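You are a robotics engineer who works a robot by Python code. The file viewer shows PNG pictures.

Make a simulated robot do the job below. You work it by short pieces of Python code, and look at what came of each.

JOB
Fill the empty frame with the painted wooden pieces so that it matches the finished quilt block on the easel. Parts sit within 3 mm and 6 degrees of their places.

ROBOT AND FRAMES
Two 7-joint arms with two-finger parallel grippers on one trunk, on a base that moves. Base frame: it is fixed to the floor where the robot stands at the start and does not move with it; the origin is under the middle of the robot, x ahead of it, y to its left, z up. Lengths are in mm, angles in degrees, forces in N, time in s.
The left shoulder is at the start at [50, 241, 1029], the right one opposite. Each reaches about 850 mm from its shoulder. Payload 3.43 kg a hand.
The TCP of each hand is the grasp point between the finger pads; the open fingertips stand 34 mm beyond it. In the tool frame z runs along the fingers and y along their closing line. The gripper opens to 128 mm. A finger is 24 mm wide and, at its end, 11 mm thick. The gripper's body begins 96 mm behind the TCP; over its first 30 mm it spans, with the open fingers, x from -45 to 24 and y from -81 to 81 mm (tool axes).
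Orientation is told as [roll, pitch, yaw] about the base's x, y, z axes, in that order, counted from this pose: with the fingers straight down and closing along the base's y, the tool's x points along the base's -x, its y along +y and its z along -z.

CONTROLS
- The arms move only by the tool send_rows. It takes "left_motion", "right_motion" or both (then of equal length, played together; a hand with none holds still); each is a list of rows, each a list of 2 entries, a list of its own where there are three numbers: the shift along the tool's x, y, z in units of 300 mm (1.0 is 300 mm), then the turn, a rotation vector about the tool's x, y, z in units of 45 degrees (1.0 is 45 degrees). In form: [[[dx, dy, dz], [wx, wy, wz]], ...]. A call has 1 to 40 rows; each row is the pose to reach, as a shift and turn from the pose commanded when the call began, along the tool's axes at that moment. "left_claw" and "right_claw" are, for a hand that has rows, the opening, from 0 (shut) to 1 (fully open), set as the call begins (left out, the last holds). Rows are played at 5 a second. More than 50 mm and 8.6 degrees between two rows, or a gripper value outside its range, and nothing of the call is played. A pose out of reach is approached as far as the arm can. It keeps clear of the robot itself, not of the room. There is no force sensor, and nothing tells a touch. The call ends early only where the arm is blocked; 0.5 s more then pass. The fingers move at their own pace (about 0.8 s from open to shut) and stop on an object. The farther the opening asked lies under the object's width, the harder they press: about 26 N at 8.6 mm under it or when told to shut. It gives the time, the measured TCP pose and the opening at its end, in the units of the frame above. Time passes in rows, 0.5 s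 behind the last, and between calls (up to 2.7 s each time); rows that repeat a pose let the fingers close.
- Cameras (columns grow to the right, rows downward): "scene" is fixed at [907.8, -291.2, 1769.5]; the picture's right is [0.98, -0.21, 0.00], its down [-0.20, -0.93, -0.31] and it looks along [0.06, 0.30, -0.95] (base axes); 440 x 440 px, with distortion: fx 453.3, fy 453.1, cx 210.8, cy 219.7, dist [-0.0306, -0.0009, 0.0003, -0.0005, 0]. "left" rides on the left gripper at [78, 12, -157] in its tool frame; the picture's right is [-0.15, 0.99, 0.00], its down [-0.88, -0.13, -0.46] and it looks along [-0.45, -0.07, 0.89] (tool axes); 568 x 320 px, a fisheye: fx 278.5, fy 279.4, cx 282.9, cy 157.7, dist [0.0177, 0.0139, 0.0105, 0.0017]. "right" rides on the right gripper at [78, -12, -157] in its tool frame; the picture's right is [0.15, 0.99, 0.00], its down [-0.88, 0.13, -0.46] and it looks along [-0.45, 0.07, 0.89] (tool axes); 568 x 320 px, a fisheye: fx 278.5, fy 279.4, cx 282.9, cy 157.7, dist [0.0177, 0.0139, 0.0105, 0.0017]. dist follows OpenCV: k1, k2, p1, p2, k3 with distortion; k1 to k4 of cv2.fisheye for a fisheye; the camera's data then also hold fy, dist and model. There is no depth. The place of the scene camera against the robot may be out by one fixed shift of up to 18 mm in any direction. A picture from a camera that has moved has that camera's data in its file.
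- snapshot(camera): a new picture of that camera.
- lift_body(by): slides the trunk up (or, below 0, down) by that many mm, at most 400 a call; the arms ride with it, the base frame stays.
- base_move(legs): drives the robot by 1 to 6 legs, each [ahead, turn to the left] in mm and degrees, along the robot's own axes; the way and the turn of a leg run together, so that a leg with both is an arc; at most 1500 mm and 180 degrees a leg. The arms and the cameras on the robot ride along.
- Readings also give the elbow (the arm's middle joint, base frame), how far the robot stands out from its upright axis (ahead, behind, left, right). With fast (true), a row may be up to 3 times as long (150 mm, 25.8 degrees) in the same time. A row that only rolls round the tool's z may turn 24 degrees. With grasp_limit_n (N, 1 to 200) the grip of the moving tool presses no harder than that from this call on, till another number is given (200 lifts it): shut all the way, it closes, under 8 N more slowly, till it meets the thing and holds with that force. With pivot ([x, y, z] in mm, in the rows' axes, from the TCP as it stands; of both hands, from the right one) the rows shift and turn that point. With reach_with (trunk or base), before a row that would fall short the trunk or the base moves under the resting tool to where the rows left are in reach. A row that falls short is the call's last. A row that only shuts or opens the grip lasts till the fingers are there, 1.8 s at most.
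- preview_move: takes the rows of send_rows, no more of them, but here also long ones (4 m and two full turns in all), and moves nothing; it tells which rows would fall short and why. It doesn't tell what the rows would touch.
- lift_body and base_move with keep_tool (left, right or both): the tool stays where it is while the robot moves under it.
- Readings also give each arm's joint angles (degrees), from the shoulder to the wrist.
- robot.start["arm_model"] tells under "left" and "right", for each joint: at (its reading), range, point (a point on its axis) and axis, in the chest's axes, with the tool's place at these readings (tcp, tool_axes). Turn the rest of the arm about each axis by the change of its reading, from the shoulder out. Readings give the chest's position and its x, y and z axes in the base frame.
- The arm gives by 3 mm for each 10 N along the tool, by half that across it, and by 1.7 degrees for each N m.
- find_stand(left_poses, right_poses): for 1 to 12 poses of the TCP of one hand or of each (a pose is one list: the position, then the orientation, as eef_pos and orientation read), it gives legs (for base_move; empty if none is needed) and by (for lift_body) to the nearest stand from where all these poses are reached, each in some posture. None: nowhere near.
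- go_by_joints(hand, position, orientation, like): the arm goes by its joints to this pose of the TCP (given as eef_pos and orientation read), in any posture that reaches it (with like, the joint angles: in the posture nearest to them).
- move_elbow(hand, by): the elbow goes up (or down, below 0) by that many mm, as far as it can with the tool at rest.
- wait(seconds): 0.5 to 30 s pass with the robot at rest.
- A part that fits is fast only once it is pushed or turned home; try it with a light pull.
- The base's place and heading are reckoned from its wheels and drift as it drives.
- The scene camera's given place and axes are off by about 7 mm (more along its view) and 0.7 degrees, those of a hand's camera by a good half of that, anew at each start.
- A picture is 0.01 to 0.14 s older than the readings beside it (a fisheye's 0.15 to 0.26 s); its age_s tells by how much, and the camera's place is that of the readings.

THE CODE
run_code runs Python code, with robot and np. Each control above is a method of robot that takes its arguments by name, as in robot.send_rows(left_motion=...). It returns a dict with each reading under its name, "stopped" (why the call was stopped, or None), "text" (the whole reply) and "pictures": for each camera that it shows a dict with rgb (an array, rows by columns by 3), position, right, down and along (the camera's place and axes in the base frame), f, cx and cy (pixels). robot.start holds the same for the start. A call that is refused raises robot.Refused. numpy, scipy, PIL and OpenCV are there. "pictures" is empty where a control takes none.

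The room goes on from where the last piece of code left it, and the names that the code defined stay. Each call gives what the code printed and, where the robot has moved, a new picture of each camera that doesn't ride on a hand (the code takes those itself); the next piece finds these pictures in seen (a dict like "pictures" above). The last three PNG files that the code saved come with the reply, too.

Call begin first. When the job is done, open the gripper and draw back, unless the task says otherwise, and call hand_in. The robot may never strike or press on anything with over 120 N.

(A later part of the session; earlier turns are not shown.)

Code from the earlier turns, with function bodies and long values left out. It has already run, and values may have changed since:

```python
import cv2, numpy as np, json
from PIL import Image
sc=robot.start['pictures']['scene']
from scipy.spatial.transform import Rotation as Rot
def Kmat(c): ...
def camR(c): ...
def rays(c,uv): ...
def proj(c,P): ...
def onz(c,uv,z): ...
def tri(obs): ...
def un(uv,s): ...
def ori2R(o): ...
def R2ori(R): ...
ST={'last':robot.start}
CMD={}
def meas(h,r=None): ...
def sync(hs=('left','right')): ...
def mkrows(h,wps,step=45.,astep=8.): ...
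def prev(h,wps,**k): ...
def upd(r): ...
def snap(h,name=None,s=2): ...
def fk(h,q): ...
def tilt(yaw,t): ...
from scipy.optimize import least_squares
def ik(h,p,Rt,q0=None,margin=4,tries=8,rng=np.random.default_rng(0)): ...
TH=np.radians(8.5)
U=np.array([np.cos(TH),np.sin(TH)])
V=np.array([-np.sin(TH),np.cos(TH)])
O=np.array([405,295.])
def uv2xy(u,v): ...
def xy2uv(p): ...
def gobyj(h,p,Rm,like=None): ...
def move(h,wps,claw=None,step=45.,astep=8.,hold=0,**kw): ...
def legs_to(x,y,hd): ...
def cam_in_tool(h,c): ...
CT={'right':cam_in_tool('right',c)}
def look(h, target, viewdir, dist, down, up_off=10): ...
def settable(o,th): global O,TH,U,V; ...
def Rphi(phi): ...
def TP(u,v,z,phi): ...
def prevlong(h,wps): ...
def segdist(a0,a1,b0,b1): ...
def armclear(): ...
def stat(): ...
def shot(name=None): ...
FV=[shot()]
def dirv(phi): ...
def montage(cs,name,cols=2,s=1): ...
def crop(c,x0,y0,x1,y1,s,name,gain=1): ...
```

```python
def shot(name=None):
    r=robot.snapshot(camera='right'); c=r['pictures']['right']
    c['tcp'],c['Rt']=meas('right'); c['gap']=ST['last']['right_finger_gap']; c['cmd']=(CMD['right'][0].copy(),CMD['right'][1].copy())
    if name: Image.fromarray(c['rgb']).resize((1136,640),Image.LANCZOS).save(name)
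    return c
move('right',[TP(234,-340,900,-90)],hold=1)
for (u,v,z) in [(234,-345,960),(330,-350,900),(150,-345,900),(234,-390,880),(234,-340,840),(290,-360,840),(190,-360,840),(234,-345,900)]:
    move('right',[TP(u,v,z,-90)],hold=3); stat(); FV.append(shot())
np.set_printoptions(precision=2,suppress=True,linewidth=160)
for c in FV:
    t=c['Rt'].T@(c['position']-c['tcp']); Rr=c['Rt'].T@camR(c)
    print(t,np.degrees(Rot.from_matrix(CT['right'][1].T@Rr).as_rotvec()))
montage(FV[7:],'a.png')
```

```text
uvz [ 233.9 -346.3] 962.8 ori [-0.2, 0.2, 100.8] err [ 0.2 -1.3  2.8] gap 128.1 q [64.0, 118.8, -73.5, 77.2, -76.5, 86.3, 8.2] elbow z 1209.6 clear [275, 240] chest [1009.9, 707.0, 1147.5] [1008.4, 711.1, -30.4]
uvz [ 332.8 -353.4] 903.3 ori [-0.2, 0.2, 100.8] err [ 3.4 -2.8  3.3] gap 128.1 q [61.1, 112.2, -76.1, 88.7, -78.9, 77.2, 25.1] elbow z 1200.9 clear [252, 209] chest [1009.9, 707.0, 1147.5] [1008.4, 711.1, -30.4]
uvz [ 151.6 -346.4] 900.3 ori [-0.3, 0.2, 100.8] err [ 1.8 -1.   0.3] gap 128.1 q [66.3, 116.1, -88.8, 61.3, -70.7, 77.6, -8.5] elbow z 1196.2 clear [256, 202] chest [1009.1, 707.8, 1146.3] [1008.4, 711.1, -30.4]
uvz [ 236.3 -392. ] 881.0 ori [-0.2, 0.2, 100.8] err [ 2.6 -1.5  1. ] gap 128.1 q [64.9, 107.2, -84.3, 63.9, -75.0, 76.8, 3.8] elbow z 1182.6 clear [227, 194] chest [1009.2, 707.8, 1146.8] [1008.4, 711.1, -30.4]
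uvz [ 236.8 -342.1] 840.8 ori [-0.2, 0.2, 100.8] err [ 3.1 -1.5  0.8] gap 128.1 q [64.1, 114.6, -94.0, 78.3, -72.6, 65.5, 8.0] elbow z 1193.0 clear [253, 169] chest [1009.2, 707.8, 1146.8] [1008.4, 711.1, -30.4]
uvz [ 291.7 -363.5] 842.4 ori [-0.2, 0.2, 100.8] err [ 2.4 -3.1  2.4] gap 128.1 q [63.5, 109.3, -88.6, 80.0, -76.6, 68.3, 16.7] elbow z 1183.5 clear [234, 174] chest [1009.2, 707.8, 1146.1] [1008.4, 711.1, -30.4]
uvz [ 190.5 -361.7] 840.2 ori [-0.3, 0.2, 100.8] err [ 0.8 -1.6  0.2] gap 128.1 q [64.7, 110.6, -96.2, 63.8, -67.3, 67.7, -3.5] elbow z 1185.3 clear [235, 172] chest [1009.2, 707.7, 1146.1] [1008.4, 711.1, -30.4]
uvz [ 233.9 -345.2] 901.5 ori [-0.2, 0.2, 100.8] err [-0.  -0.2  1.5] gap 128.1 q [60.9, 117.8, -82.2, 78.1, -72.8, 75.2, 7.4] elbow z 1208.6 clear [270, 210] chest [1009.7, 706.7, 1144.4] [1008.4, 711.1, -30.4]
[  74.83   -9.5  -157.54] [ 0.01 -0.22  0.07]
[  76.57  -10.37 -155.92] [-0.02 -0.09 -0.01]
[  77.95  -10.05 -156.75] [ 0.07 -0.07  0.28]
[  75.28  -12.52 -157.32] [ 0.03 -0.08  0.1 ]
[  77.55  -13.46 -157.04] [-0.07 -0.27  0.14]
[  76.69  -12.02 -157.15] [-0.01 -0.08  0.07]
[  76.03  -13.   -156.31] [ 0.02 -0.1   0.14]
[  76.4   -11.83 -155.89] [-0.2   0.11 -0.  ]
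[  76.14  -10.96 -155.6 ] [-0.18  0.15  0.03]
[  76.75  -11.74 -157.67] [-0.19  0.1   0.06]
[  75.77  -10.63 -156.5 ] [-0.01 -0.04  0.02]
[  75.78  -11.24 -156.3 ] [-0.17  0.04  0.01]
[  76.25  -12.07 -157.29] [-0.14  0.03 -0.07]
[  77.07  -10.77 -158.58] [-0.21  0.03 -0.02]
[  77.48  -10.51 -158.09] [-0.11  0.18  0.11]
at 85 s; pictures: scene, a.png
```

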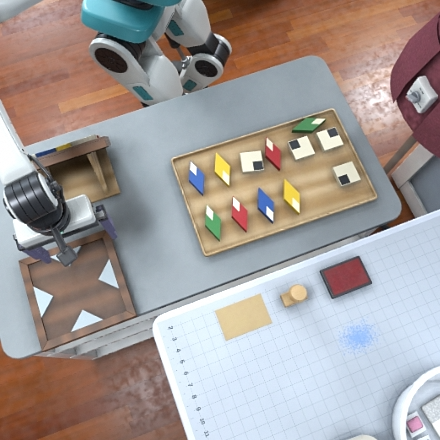

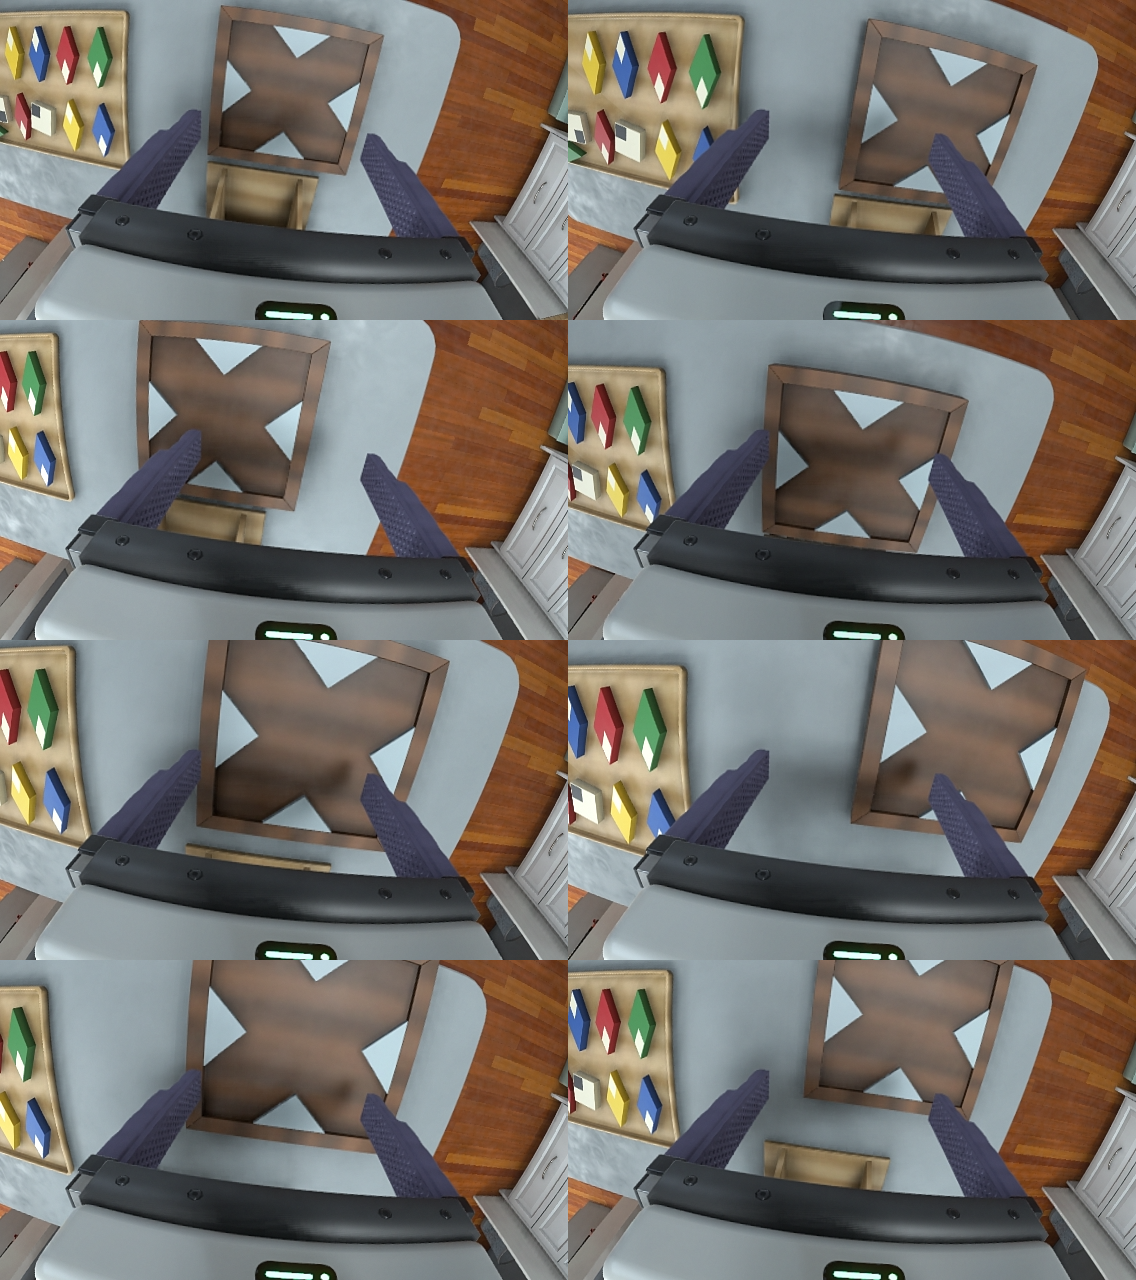

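```python
s0=sc['rgb']; s1=seen['scene']['rgb']
montage([s0[110:380,0:200],s1[110:380,0:200]],'a.png',s=3)
def tri_apex(c):
    # light-blue triangles: return connected blobs
    im=c['rgb'].astype(float); return im
def topview(c,z,u0=60,u1=420,v0=-540,v1=-150,res=1.0):
    us=np.arange(u0,u1,res);vs=np.arange(v1,v0,-res);UU,VV=np.meshgrid(us,vs)
    XY=O+UU[...,None]*U+VV[...,None]*V
    P=np.concatenate([XY,np.full(UU.shape+(1,),z)],-1).reshape(-1,3)
    uv=proj(c,P).reshape(UU.shape+(2,)).astype(np.float32)
    return cv2.remap(c['rgb'],uv[...,0],uv[...,1],cv2.INTER_CUBIC)
tv=[]
for c in FV[7:]:
    t=topview(c,765).copy()
    for u in range(100,420,50): cv2.line(t,(u-60,0),(u-60,390),(255,255,0),1)
    for v in range(-500,-150,50): cv2.line(t,(0,-150-v),(360,-150-v),(255,255,0),1)
    tv.append(t)
montage(tv,'b.png',cols=4)
montage([FV[11],FV[12],FV[13],FV[14]],'c.png',s=1.4)
```

```text
at 85 s; pictures: a.png, b.png, c.png
```

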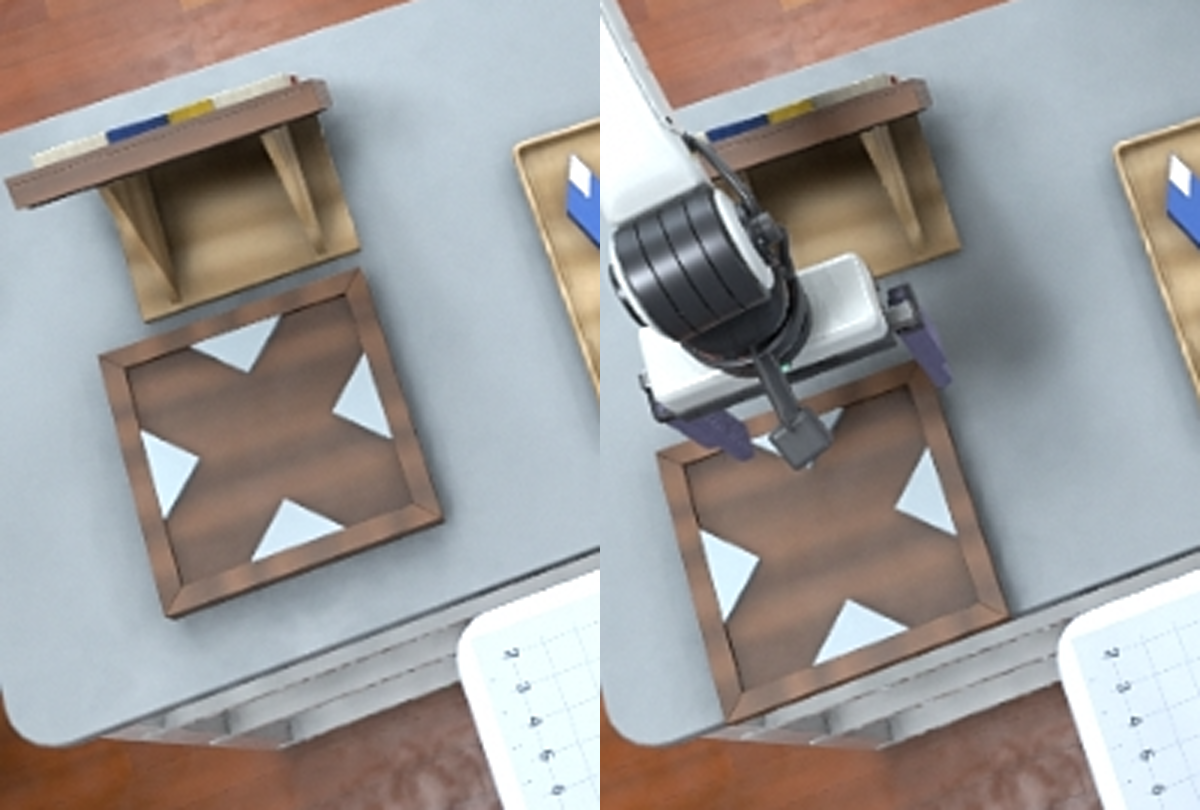

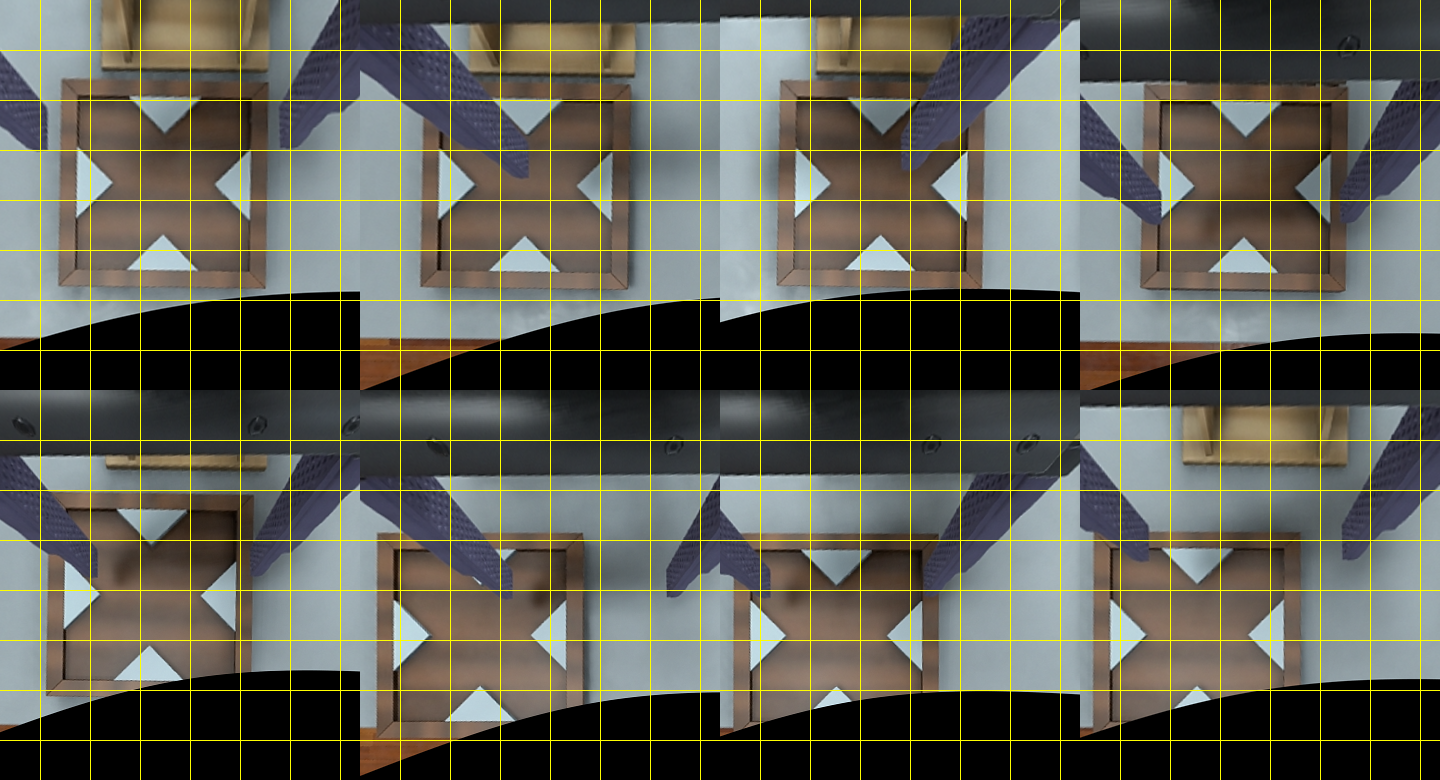

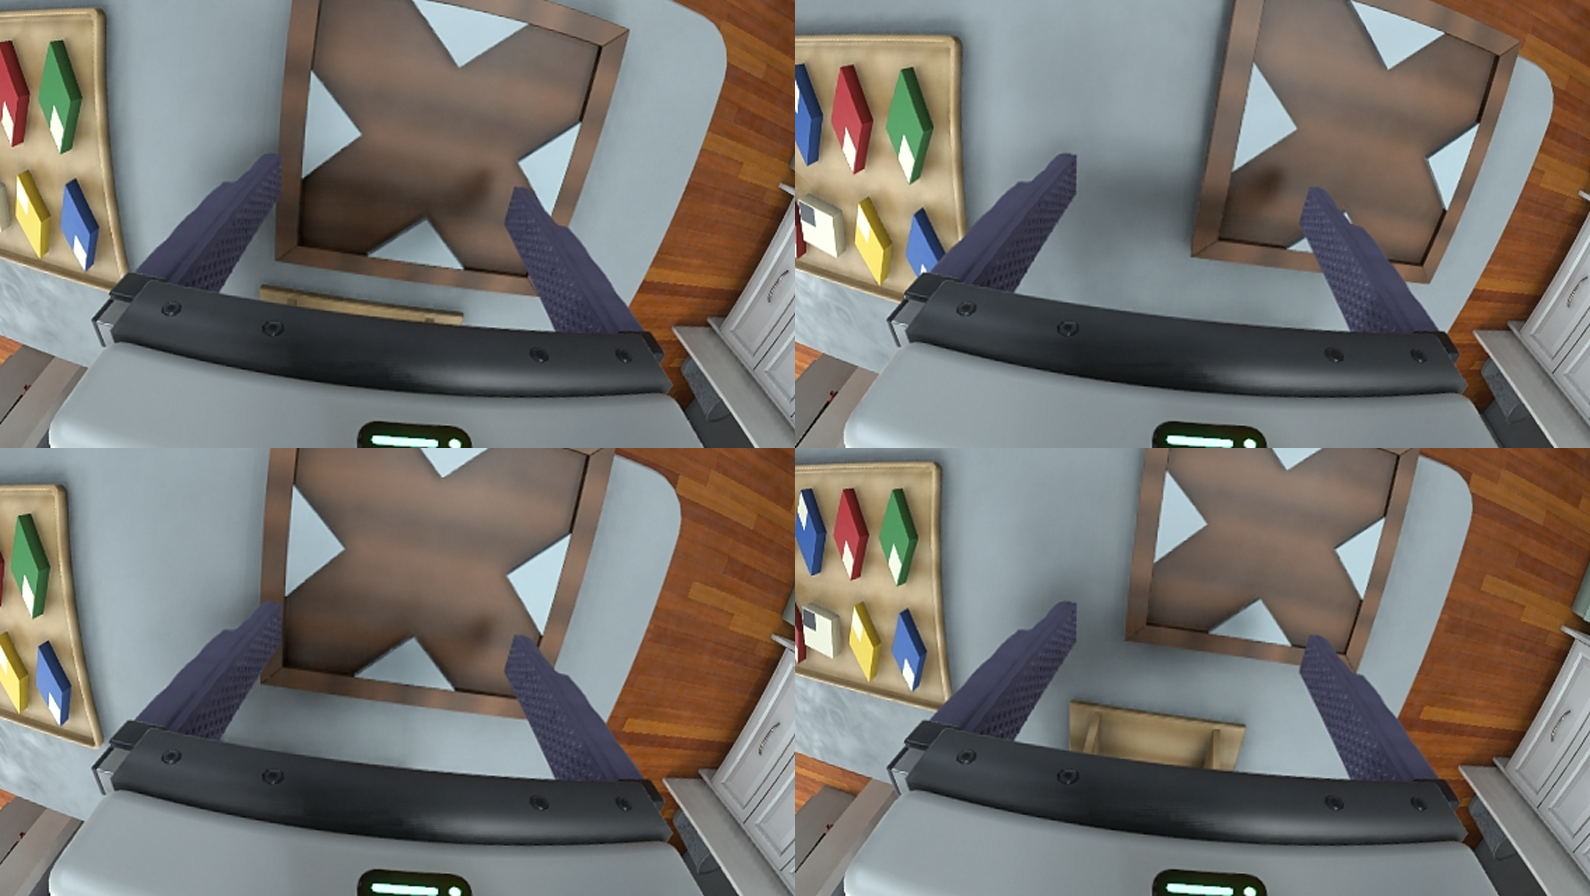

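```python
from scipy.ndimage import map_coordinates, gaussian_filter1d, spline_filter
def prep(c):
    if 'sp' not in c:
        im=c['rgb'].astype(float)
        c['sp']=[spline_filter(im[...,k],order=3) for k in range(3)]
        b=cv2.GaussianBlur(im,(0,0),1.0); Rr,G,B=b[...,0],b[...,1],b[...,2]
        m=((B>G*1.12+2)&(Rr>G*0.93)&(B>Rr*1.08)).astype(np.uint8)
        m=cv2.morphologyEx(m,cv2.MORPH_OPEN,np.ones((3,3),np.uint8))
        body=np.zeros_like(m); cv2.fillPoly(body,[np.array([(60,215),(85,192),(120,200),(200,216),(290,228),(400,235),(475,235),(510,320),(30,320)])],1)
        n,lab=cv2.connectedComponents(cv2.dilate(m|body,np.ones((3,3),np.uint8)))
        m=(lab==lab[300,280]).astype(np.uint8)
        m=cv2.morphologyEx(m,cv2.MORPH_CLOSE,np.ones((5,5),np.uint8))
        c['mask']=cv2.dilate(m,cv2.getStructuringElement(cv2.MORPH_ELLIPSE,(7,7)))
    return c
def withpose(c,pos,Rc):
    d=dict(c); d['position']=np.array(pos); d['right'],d['down'],d['along']=Rc[:,0],Rc[:,1],Rc[:,2]; return d
LUM=np.array([.299,.587,.114])
def find_edges(c,P,T,w,pol=None,thr=6,prior=None):
    # P,T: Nx3 points and tangents (world). returns measured uv, normal (2d), strength, ok
    prep(c); uv=proj(c,P); t=proj(c,P+T*0.5)-uv; t/=np.linalg.norm(t,axis=1,keepdims=True)+1e-9
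    n=np.c_[-t[:,1],t[:,0]]
    s=np.arange(-w-1.5,w+1.51,0.25)
    prof=0
    for k in (-1,0,1):
        q=uv[:,None]+n[:,None]*s[None,:,None]+k*t[:,None]
        prof=prof+np.stack([map_coordinates(ch_,[q[...,1],q[...,0]],order=3,prefilter=False,mode='nearest') for ch_ in c['sp']],-1)/3
    g=gaussian_filter1d(prof,1.6,axis=1,order=1)*4
    gl=g@LUM; gc=np.linalg.norm(g-gl[...,None],axis=2)/np.sqrt(3)
    mag=np.sqrt(gl**2+gc**2)
    if pol is not None:
        pp=np.asarray(pol)[:,None]; mag=np.where((pp!=0)&(gl*pp<0),0,mag)
    sc_=mag*np.exp(-0.5*(s/(prior or w))**2)*(np.abs(s)<=w)
    pk=np.zeros_like(mag,bool); pk[:,1:-1]=(mag[:,1:-1]>=mag[:,:-2])&(mag[:,1:-1]>mag[:,2:])
    sc_=sc_*pk; i=np.clip(sc_.argmax(1),1,len(s)-2); a=np.arange(len(P))
    y0,y1,y2=mag[a,i-1],mag[a,i],mag[a,i+1]; d=0.5*(y0-y2)/(y0-2*y1+y2-1e-9)
    m=uv+n*(s[i]+0.25*np.clip(d,-1,1))[:,None]
    H,W=c['mask'].shape
    ins=lambda x:(x[:,0]>2)&(x[:,0]<W-3)&(x[:,1]>2)&(x[:,1]<H-3)
    ok=ins(m)&ins(uv)&(y1>thr)&(sc_.max(1)>0)
    for x in (m,uv):
        ii=np.clip(np.round(x).astype(int),0,[W-1,H-1]); ok&=c['mask'][ii[:,1],ii[:,0]]==0
    return m,n,y1,ok
def Rz(a): return Rot.from_euler('z',a,degrees=True).as_matrix()
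FD=dict(Wo=103.,Wi=86.,Da=50.5,Tb=35.5,H=11.)
def frame_segs(D):
    S=[]
    for k in range(4):
        Rk=Rz(90*k); f=lambda x,y,z=0:Rk@np.array([x,y,z])
        # counter-clockwise polygons seen from above
        S+=[(f(D['Da'],0),f(D['Wi'],-D['Tb']),'leg',k),(f(D['Wi'],-D['Tb']),f(D['Wi'],D['Tb']),'base',k),(f(D['Wi'],D['Tb']),f(D['Da'],0),'leg',k),
            (f(D['Wo'],-D['Wo']),f(D['Wo'],D['Wo']),'out',k),(f(D['Wo'],-D['Wo'],-D['H']),f(D['Wo'],D['Wo'],-D['H']),'outb',k)]
    return S
def sample(S,ds=3.,m=4.):
    idx=[];ts=[]
    for i,s in enumerate(S):
        Ln=np.linalg.norm(s[1]-s[0]); n=max(1,int((Ln-2*m)/ds)+1)
        for t in (np.linspace(m/Ln,1-m/Ln,n) if n>1 else [0.5]): idx.append(i);ts.append(t)
    return np.array(idx),np.array(ts)
def pts(S,idx,ts):
    A=np.array([s[0] for s in S])[idx];B=np.array([s[1] for s in S])[idx]
    T=B-A; return A+T*ts[:,None],T/np.linalg.norm(T,axis=1,keepdims=True)
FIDX,FTS=sample(frame_segs(FD))
def frame_obs(c,Fp,Fyaw,D,w,extra=None):
    S=frame_segs(D); P,T=pts(S,FIDX,FTS); Rf=Rz(Fyaw)
    cl=Rf.T@(c['position']-Fp); kind=np.array([S[i][2] for i in FIDX])
    out=np.c_[T[:,1],-T[:,0],0*T[:,0]]; facing=((cl-P)*out).sum(1)/cl[2]
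    use=(kind=='leg')|(kind=='base')|((kind=='out')&(facing<-0.01))|((kind=='outb')&(facing>0.03))
    # image normal n=(-ty,tx) points outward for ccw polygons seen from above
    pol=np.where((kind=='leg')|(kind=='base'),-1,0)
    m,n,st,ok=find_edges(c,P@Rf.T+Fp,T@Rf.T,w,pol)
    ok&=use
    if extra is not None: ok&=extra(P@Rf.T+Fp)
    return np.nonzero(ok)[0],m[ok],n[ok],st[ok]
def draw(c,Ps,name=None,box=None,s=4,ms=None):
    x0,y0,x1,y1=box or (130,0,450,240)
    im=cv2.resize(c['rgb'][y0:y1,x0:x1],None,fx=s,fy=s,interpolation=cv2.INTER_CUBIC).copy()
    for P,col in Ps:
        for u in proj(c,P): cv2.circle(im,(int(round((u[0]-x0+.5)*s-.5)),int(round((u[1]-y0+.5)*s-.5))),1,col,-1)
    if ms is not None:
        for u in ms: cv2.circle(im,(int(round((u[0]-x0+.5)*s-.5)),int(round((u[1]-y0+.5)*s-.5))),1,(255,0,255),-1)
    if name: Image.fromarray(im).save(name)
    return im
Fp=np.r_[uv2xy(224,-335),765.];Fyaw=np.degrees(TH)-0.5
c=FV[0]; o=frame_obs(c,Fp,Fyaw,FD,6); print(len(o[0]))
P,_=pts(frame_segs(FD),FIDX,FTS)
draw(c,[(P@Rz(Fyaw).T+Fp,(0,255,0))],'a.png',ms=o[1]);
```

```text
433
at 85 s; pictures: a.png
```

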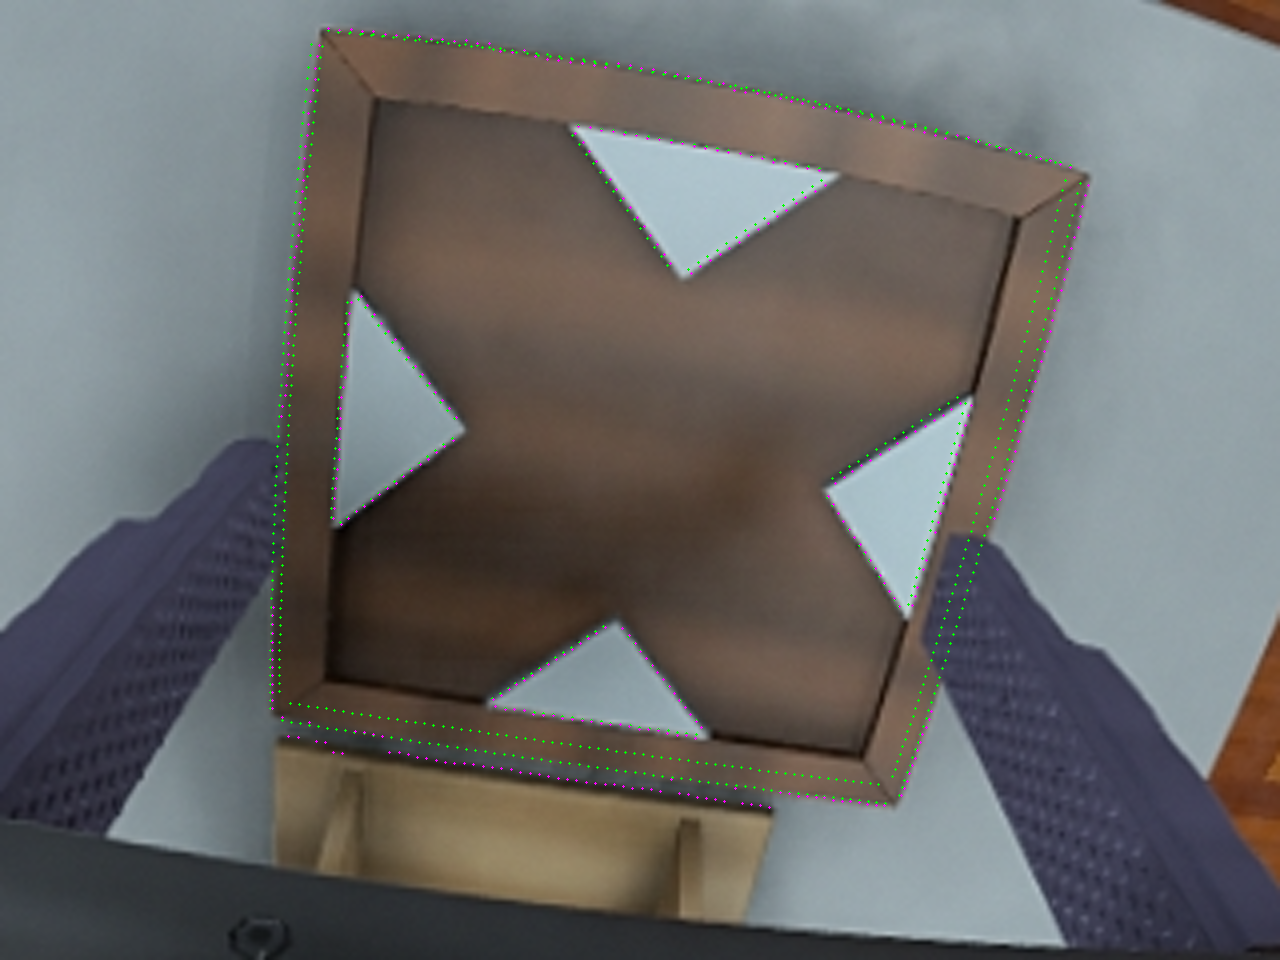

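```python
tc0=np.array([78,-12,-157.])
Rct0=Rot.from_matrix([c['Rt'].T@camR(c) for c in FV]).mean().as_matrix()
def toolpose(c):
    Rm=Rot.from_matrix([c['Rt'],camR(c)@Rct0.T]).mean().as_matrix()
    return 0.5*(c['tcp']+c['position']-Rm@tc0),Rm
def rv(x): return Rot.from_rotvec(np.radians(x)).as_matrix()
EXT=np.zeros(6)
def campose(c,ext=None,d=np.zeros(6),tp=None):
    ext=EXT if ext is None else ext
    p,Rm=tp or toolpose(c); p=p+d[:3]; Rm=rv(d[3:])@Rm
    return withpose(prep(c),p+Rm@(tc0+ext[:3]),Rm@rv(ext[3:])@Rct0)
views=[FV[i] for i in list(range(11))+[12,13,14]]; grp=[0]*11+[1]*3
TPs=[toolpose(c) for c in views]
keys=['Wo','Wi','Da','Tb','H']
x=np.r_[np.zeros(6),[FD[k] for k in keys],765,uv2xy(224,-335),np.degrees(TH)-.5,uv2xy(178,-396),np.degrees(TH)-.5,np.zeros(6*len(views))]
def unpack(x):
    D=dict(zip(keys,x[6:11])); F=[(np.r_[x[12:14],x[11]],x[14]),(np.r_[x[15:17],x[11]],x[17])]
    return x[:6],D,F,x[18:].reshape(-1,6)
from scipy.sparse import lil_matrix
for w in (7,3,1.5):
    ext,D,F,dd=unpack(x)
    obs=[frame_obs(campose(c,ext,dd[i],TPs[i]),*F[grp[i]],D,w) for i,c in enumerate(views)]
    def res(x):
        ext,D,F,dd=unpack(x); P,_=pts(frame_segs(D),FIDX,FTS); out=[]
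        for i,c in enumerate(views):
            Fp,Fy=F[grp[i]]; k,m,n,st=obs[i]
            e=((proj(campose(c,ext,dd[i],TPs[i]),P[k]@Rz(Fy).T+Fp)-m)*n).sum(1)
            sg=0.15*w
            out.append(np.sign(e)*np.sqrt(np.log1p((e/sg)**2))*sg/0.5)
        out.append((dd/np.array([.8,.8,.8,.15,.15,.15])).ravel()); out.append(ext/np.array([3,3,3,.4,.4,.4]))
        return np.concatenate(out)
    s=least_squares(res,x,max_nfev=15,x_scale='jac'); x=s.x
    ext,D,F,dd=unpack(x); print(w,s.cost,ext,D,[(xy2uv(f[0]),f[0][2],f[1]) for f in F])
print(dd)
cov=np.linalg.inv(s.jac.T@s.jac); print(np.sqrt(np.diag(cov))[:18])
P,_=pts(frame_segs(D),FIDX,FTS)
for i,c in enumerate(views):
    Fp,Fy=F[grp[i]]; k,m,n,st=obs[i]
    e=((proj(campose(c,ext,dd[i],TPs[i]),P[k]@Rz(Fy).T+Fp)-m)*n).sum(1); print(i,len(e),np.median(np.abs(e)).round(3),end=' | ')
```

```text
7 3071.5611309609826 [ 3.94  0.31 -0.07  0.24 -0.19  0.17] {'Wo': np.float64(106.17169622701614), 'Wi': np.float64(88.71137806131293), 'Da': np.float64(52.1469304781025), 'Tb': np.float64(36.56006079295936), 'H': np.float64(-0.21156820939481707)} [(array([ 224.4, -335.3]), np.float64(756.425737145184), np.float64(9.641611951402826)), (array([ 176.94, -396.86]), np.float64(756.425737145184), np.float64(10.448872849631798))]
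3 463.04067415714064 [ 4.43  0.45 -0.02  0.29 -0.29  0.14] {'Wo': np.float64(106.1622208842675), 'Wi': np.float64(88.7475609506161), 'Da': np.float64(52.173285393317435), 'Tb': np.float64(36.56510775259439), 'H': np.float64(-1.6940232401122943)} [(array([ 224.5 , -335.14]), np.float64(756.3719775147032), np.float64(9.683347128953118)), (array([ 176.92, -397.05]), np.float64(756.3719775147032), np.float64(10.50702069990024))]
1.5 268.7615602429027 [ 4.45  0.44 -0.01  0.28 -0.29  0.12] {'Wo': np.float64(106.16219900579664), 'Wi': np.float64(88.73506235340827), 'Da': np.float64(52.179872147126964), 'Tb': np.float64(36.560826640879334), 'H': np.float64(-2.2371034217988135)} [(array([ 224.46, -335.17]), np.float64(756.416922078221), np.float64(9.69897514614787)), (array([ 176.91, -397.07]), np.float64(756.416922078221), np.float64(10.523986722264015))]
[[ 0.24  0.97 -0.33  0.01 -0.04 -0.01]
 [ 0.22 -0.53 -0.8   0.03 -0.01 -0.05]
 [-0.22  0.32 -0.19  0.17  0.01 -0.17]
 [-0.11 -0.01  0.36  0.   -0.03 -0.01]
 [ 1.07 -0.15  0.63  0.01 -0.06  0.09]
 [ 0.04 -0.19  0.51  0.05  0.03  0.05]
 [-0.35 -0.13  0.2   0.04 -0.04  0.04]
 [-0.21 -0.59 -0.74  0.01  0.01  0.01]
 [ 0.18  0.42 -0.23 -0.01 -0.03 -0.05]
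 [-0.16 -0.26  0.23  0.   -0.06  0.09]
 [-0.68  0.15  0.26  0.03  0.07 -0.  ]
 [ 0.49  0.16 -0.19 -0.06 -0.02 -0.  ]
 [ 0.08  0.4   0.42  0.09 -0.01 -0.01]
 [-0.57 -0.56 -0.14  0.05  0.01  0.01]]
[0.57 0.57 3.   0.05 0.05 0.25 0.46 0.39 0.23 0.17 0.83 3.27 0.33 0.33 0.25 0.68 0.68 0.26]
0 425 0.126 | 1 408 0.124 | 2 401 0.123 | 3 374 0.103 | 4 428 0.119 | 5 364 0.118 | 6 406 0.116 | 7 471 0.126 | 8 410 0.121 | 9 411 0.134 | 10 352 0.084 | 11 337 0.097 | 12 315 0.091 | 13 329 0.096 |
at 85 s; pictures: none, as the robot has not moved
```

```python
EXT=ext.copy(); FD=dict(D); FD['H']=0; FRAME=[F[1][0].copy(),F[1][1]]
move('right',[TP(380,-350,900,-90)],hold=1)
GV=[]
for g in (1,0.7,0.41,0.28,0.1):
    move('right',[TP(380,-350,900,-90)],claw=g,hold=4); GV.append(shot()); print(GV[-1]['gap'])
montage([g['rgb'][90:240,160:420] for g in GV]+[GV[0]['rgb'][90:240,160:420]*0],'a.png',s=3)
```

```text
128.1
89.8
52.2
36.1
12.8
at 94 s; pictures: scene, a.png
```

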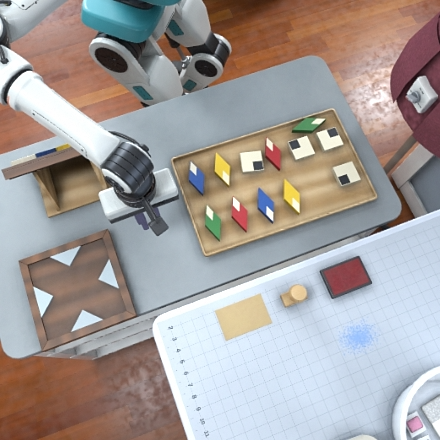

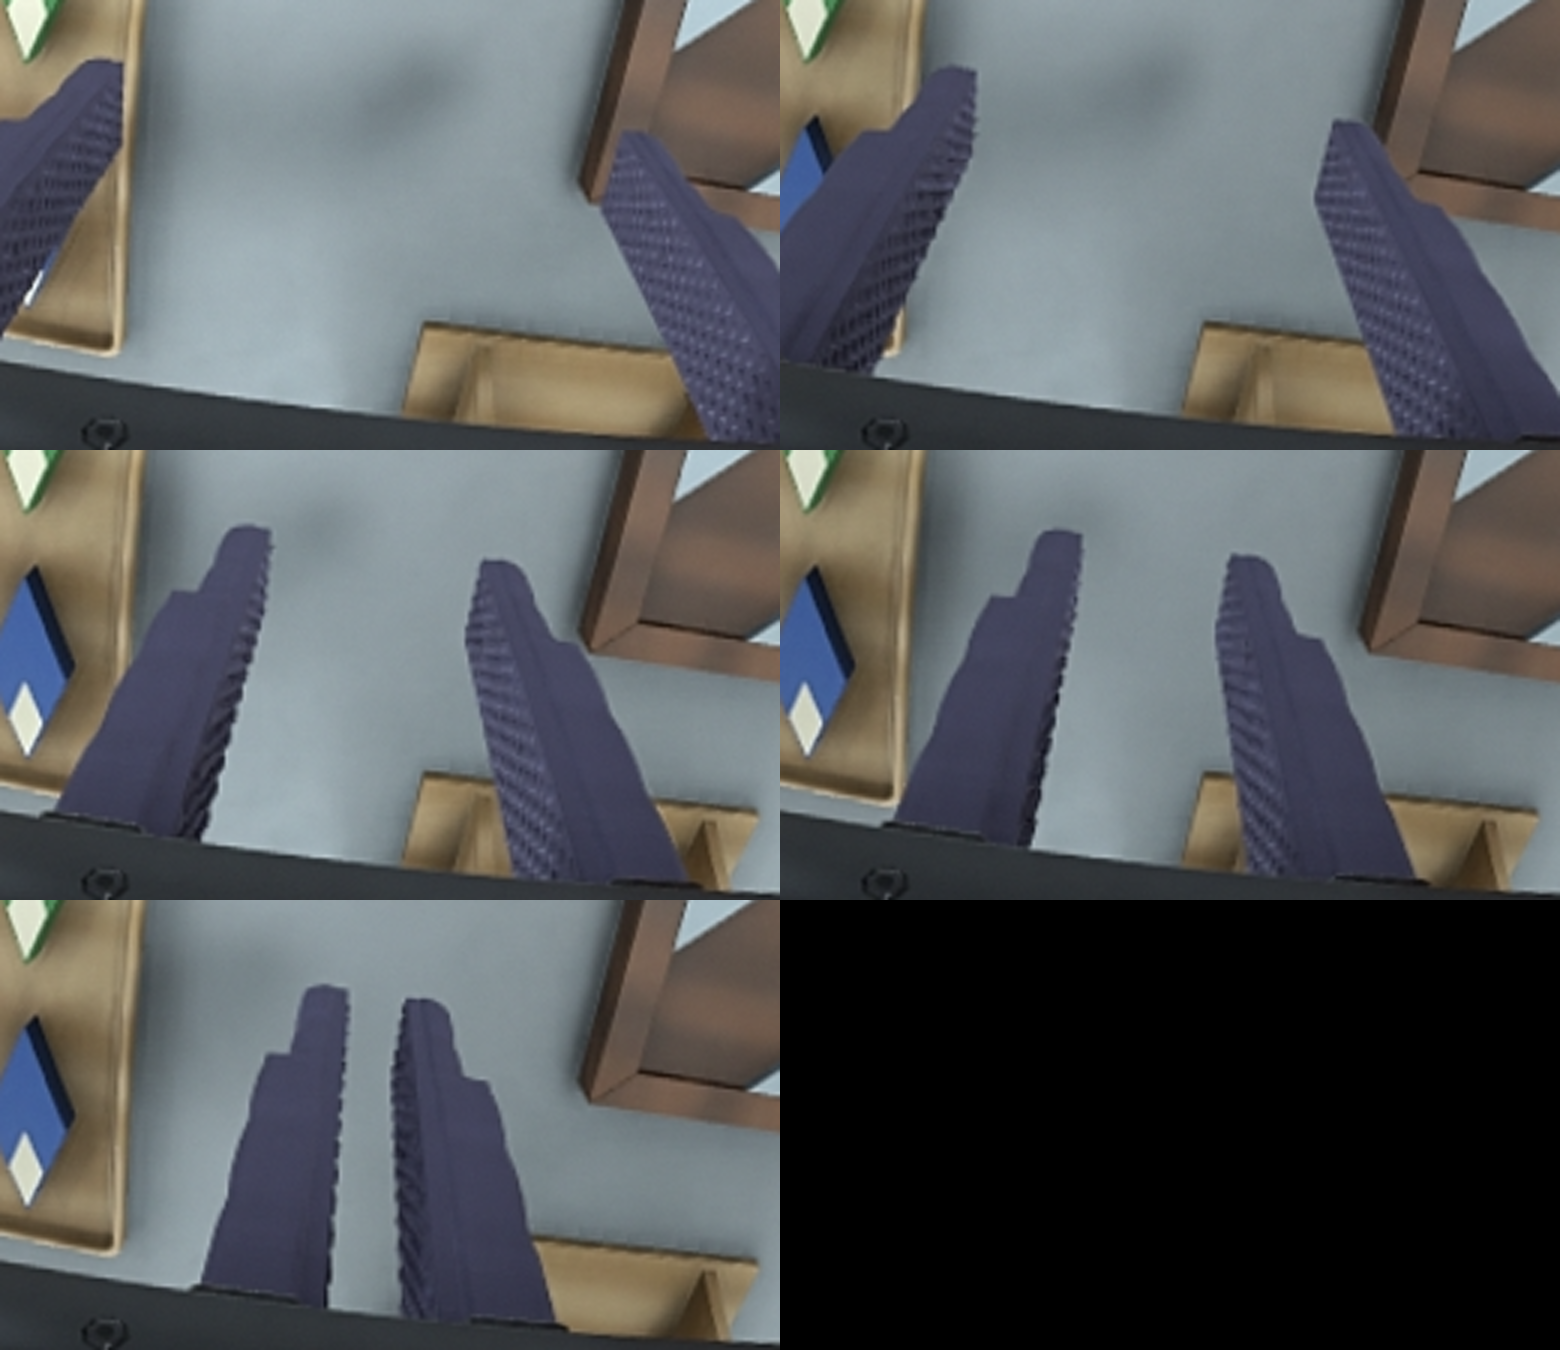

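```python
def toolcam(c): return withpose(prep(c),tc0+EXT[:3],rv(EXT[3:])@Rct0)
tcam=toolcam(GV[0])
ob=[(128.1,-1,0,(123,63)),(128.1,1,0,(622,130)),(128.1,-1,1,(121,145)),(128.1,1,1,(601,203)),
(89.8,-1,0,(196,69)),(89.8,1,0,(554,120)),(89.8,-1,1,(195,152)),(89.8,1,1,(535,197)),
(52.2,-1,0,(271,78)),(52.2,1,0,(483,109)),(52.2,1,1,(466,187)),(36.1,-1,0,(302,83)),(36.1,1,0,(451,104)),(36.1,1,1,(435,182)),(12.8,-1,0,(348,88)),(12.8,1,0,(404,99))]
def f(x):
    return np.concatenate([proj(tcam,[x[far],x[2]+sg*(g/2+x[3]),x[4]])[0]-(un(uv,3)+[160,90]) for g,sg,far,uv in ob])
s=least_squares(f,[12,-12,0,0,34]); print(s.x,s.fun, np.sqrt(np.diag(np.linalg.inv(s.jac.T@s.jac)))*0.3)
```

```text
[ 12.14 -10.21  -0.23   0.77  39.91] [ 0.22 -0.65  0.1   0.32  0.14 -1.14 -0.15  1.05  0.32  0.24 -0.24 -0.08 -1.09 -0.45 -0.41 -0.08 -0.07  0.34 -0.2  -0.08 -0.18  0.1   0.23  0.07  0.1   0.03
  0.19  0.4   0.33  0.49  0.57 -0.52] [0.22 0.29 0.07 0.12 0.59]
at 94 s; pictures: none, as the robot has not moved
```

```python
EXT[2]=-5.9; FRAME[0][2]+=5.9
TV=[]
move('right',[TP(520,-330,890,-90)],claw=1,hold=3)
for (u,v,z,phi) in [(560,-320,880,-90),(690,-320,880,-90),(820,-310,880,-90),(820,-290,880,0),(690,-300,880,0),(820,-290,880,90),(690,-290,880,90),(560,-290,880,90)]:
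    move('right',[TP(u,v,z,phi)],hold=3); stat(); TV.append(shot())
montage(TV,'a.png',s=1.3)
```

```text
uvz [ 560.54 -321.34] 882.1 ori [-0.1, 0.3, 100.8] err [ 0.78 -1.22  2.1 ] gap 128.0 q [56.9, 87.3, -60.8, 102.1, -92.5, 86.3, 63.1] elbow z 1137.6 clear [171, 169] chest [1009.7, 706.5, 1145.4] [1008.4, 711.1, -30.4]
uvz [ 692.03 -321.36] 879.4 ori [-0.1, 0.3, 100.8] err [ 2.24 -0.96 -0.6 ] gap 128.0 q [67.4, 64.1, -64.7, 90.9, -99.9, 94.7, 72.7] elbow z 1091.9 clear [141, 141] chest [1010.9, 706.2, 1143.5] [1008.4, 711.1, -30.4]
uvz [ 820.93 -310.81] 881.3 ori [-0.1, 0.1, 100.8] err [ 1.06 -0.62  1.3 ] gap 128.0 q [74.2, 40.7, -67.1, 70.2, -105.6, 97.3, 74.7] elbow z 1079.9 clear [205, 211] chest [1010.9, 706.2, 1143.5] [1008.4, 711.1, -30.4]
uvz [ 822.88 -291.33] 881.4 ori [0.1, -0.1, -169.1] err [ 3.07 -0.77  1.4 ] gap 128.0 q [76.3, 42.2, -72.1, 75.1, -102.1, 95.7, -10.8] elbow z 1092.6 clear [206, 212] chest [1010.9, 706.2, 1143.5] [1008.4, 711.1, -30.4]
uvz [ 689.71 -302.4 ] 882.9 ori [0.2, 0.0, -169.2] err [ 0.16 -2.41  2.9 ] gap 128.0 q [70.3, 66.0, -69.2, 95.2, -97.7, 93.3, -13.9] elbow z 1104.1 clear [146, 147] chest [1010.5, 706.2, 1143.5] [1008.4, 711.1, -30.4]
uvz [ 821.45 -291.87] 882.9 ori [0.0, -0.1, -79.3] err [ 1.77 -1.57  2.9 ] gap 128.0 q [77.5, 42.8, -74.7, 75.2, -100.6, 94.2, -100.6] elbow z 1101.0 clear [209, 215] chest [1011.1, 706.5, 1147.2] [1008.4, 711.1, -30.4]
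uvz [ 691.51 -290.73] 883.2 ori [0.0, -0.1, -79.4] err [ 1.61 -0.43  3.2 ] gap 128.0 q [72.1, 66.6, -72.3, 97.5, -96.8, 92.0, -101.6] elbow z 1107.2 clear [153, 154] chest [1010.8, 706.5, 1147.2] [1008.4, 711.1, -30.4]
uvz [ 560.02 -292.34] 881.5 ori [0.0, -0.1, -79.4] err [ 0.45 -2.3   1.5 ] gap 128.0 q [66.2, 90.1, -71.8, 109.0, -91.8, 84.7, -112.3] elbow z 1144.7 clear [181, 174] chest [1010.8, 706.5, 1147.2] [1008.4, 711.1, -30.4]
at 110 s; pictures: scene, a.png
```

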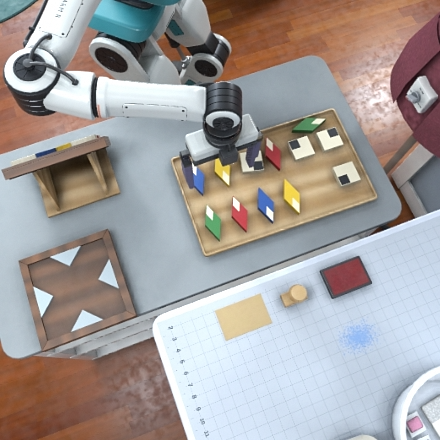

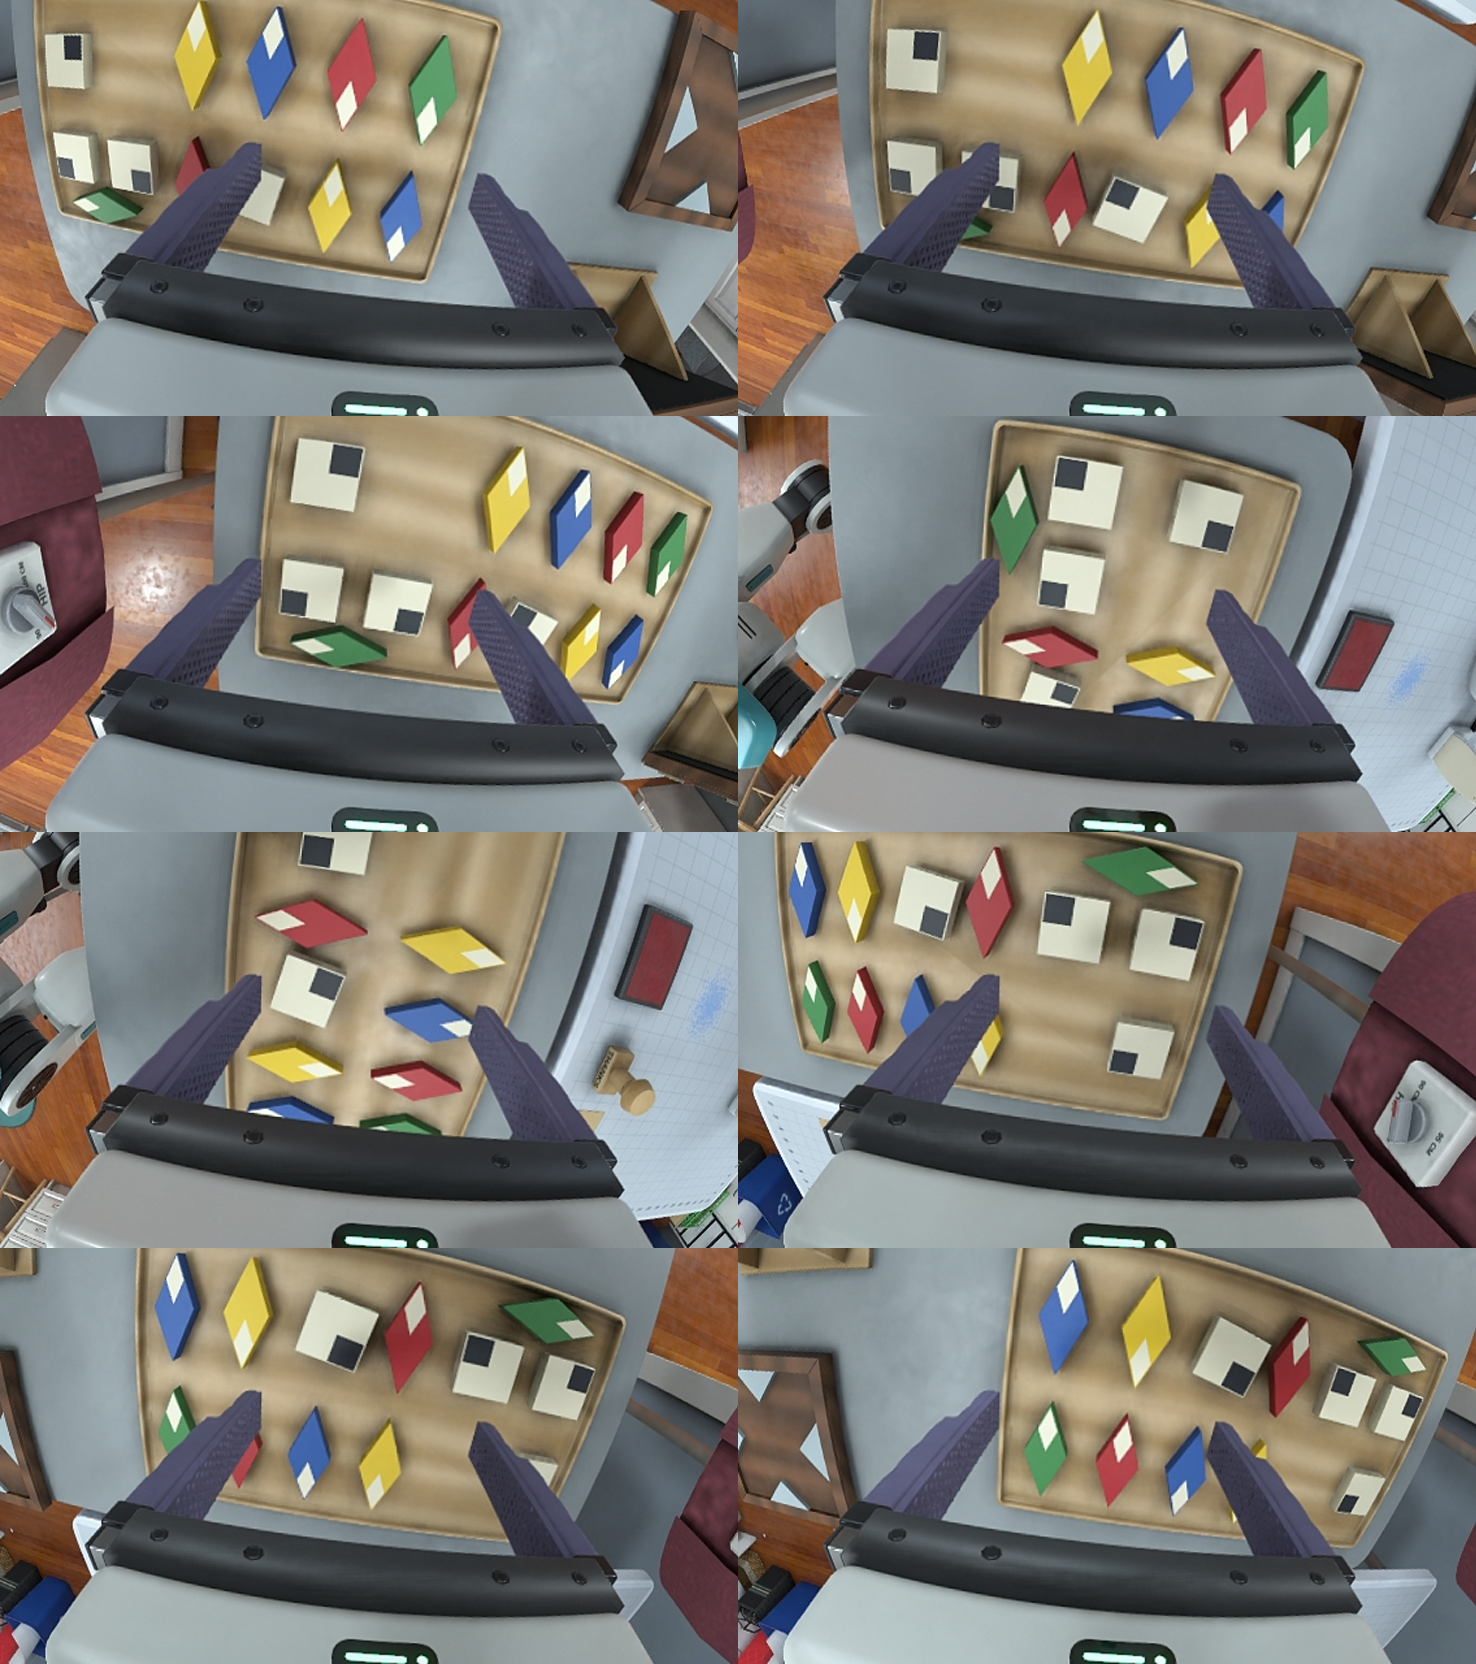

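```python
def gridview(c,z,u0,u1,v0,v1,res=0.5,g=50):
    t=topview(c,z,u0,u1,v0,v1,res).copy()
    for u in range(int(np.ceil(u0/g))*g,u1,g):
        cv2.line(t,(int((u-u0)/res),0),(int((u-u0)/res),8),(255,0,255),1); cv2.putText(t,str(u),(int((u-u0)/res)+2,18),0,0.4,(255,0,255),1)
    for v in range(int(np.ceil(v0/g))*g,v1,g):
        cv2.line(t,(0,int((v1-v)/res)),(8,int((v1-v)/res)),(255,0,255),1); cv2.putText(t,str(v),(10,int((v1-v)/res)+4),0,0.4,(255,0,255),1)
    return t
montage([gridview(campose(TV[i]),772,470,930,-440,-150) for i in (6,2,5,0)],'a.png',s=0.85)
crop(TV[6],100,0,400,130,5,'b.png')
```

```text
at 110 s; pictures: a.png, b.png
```

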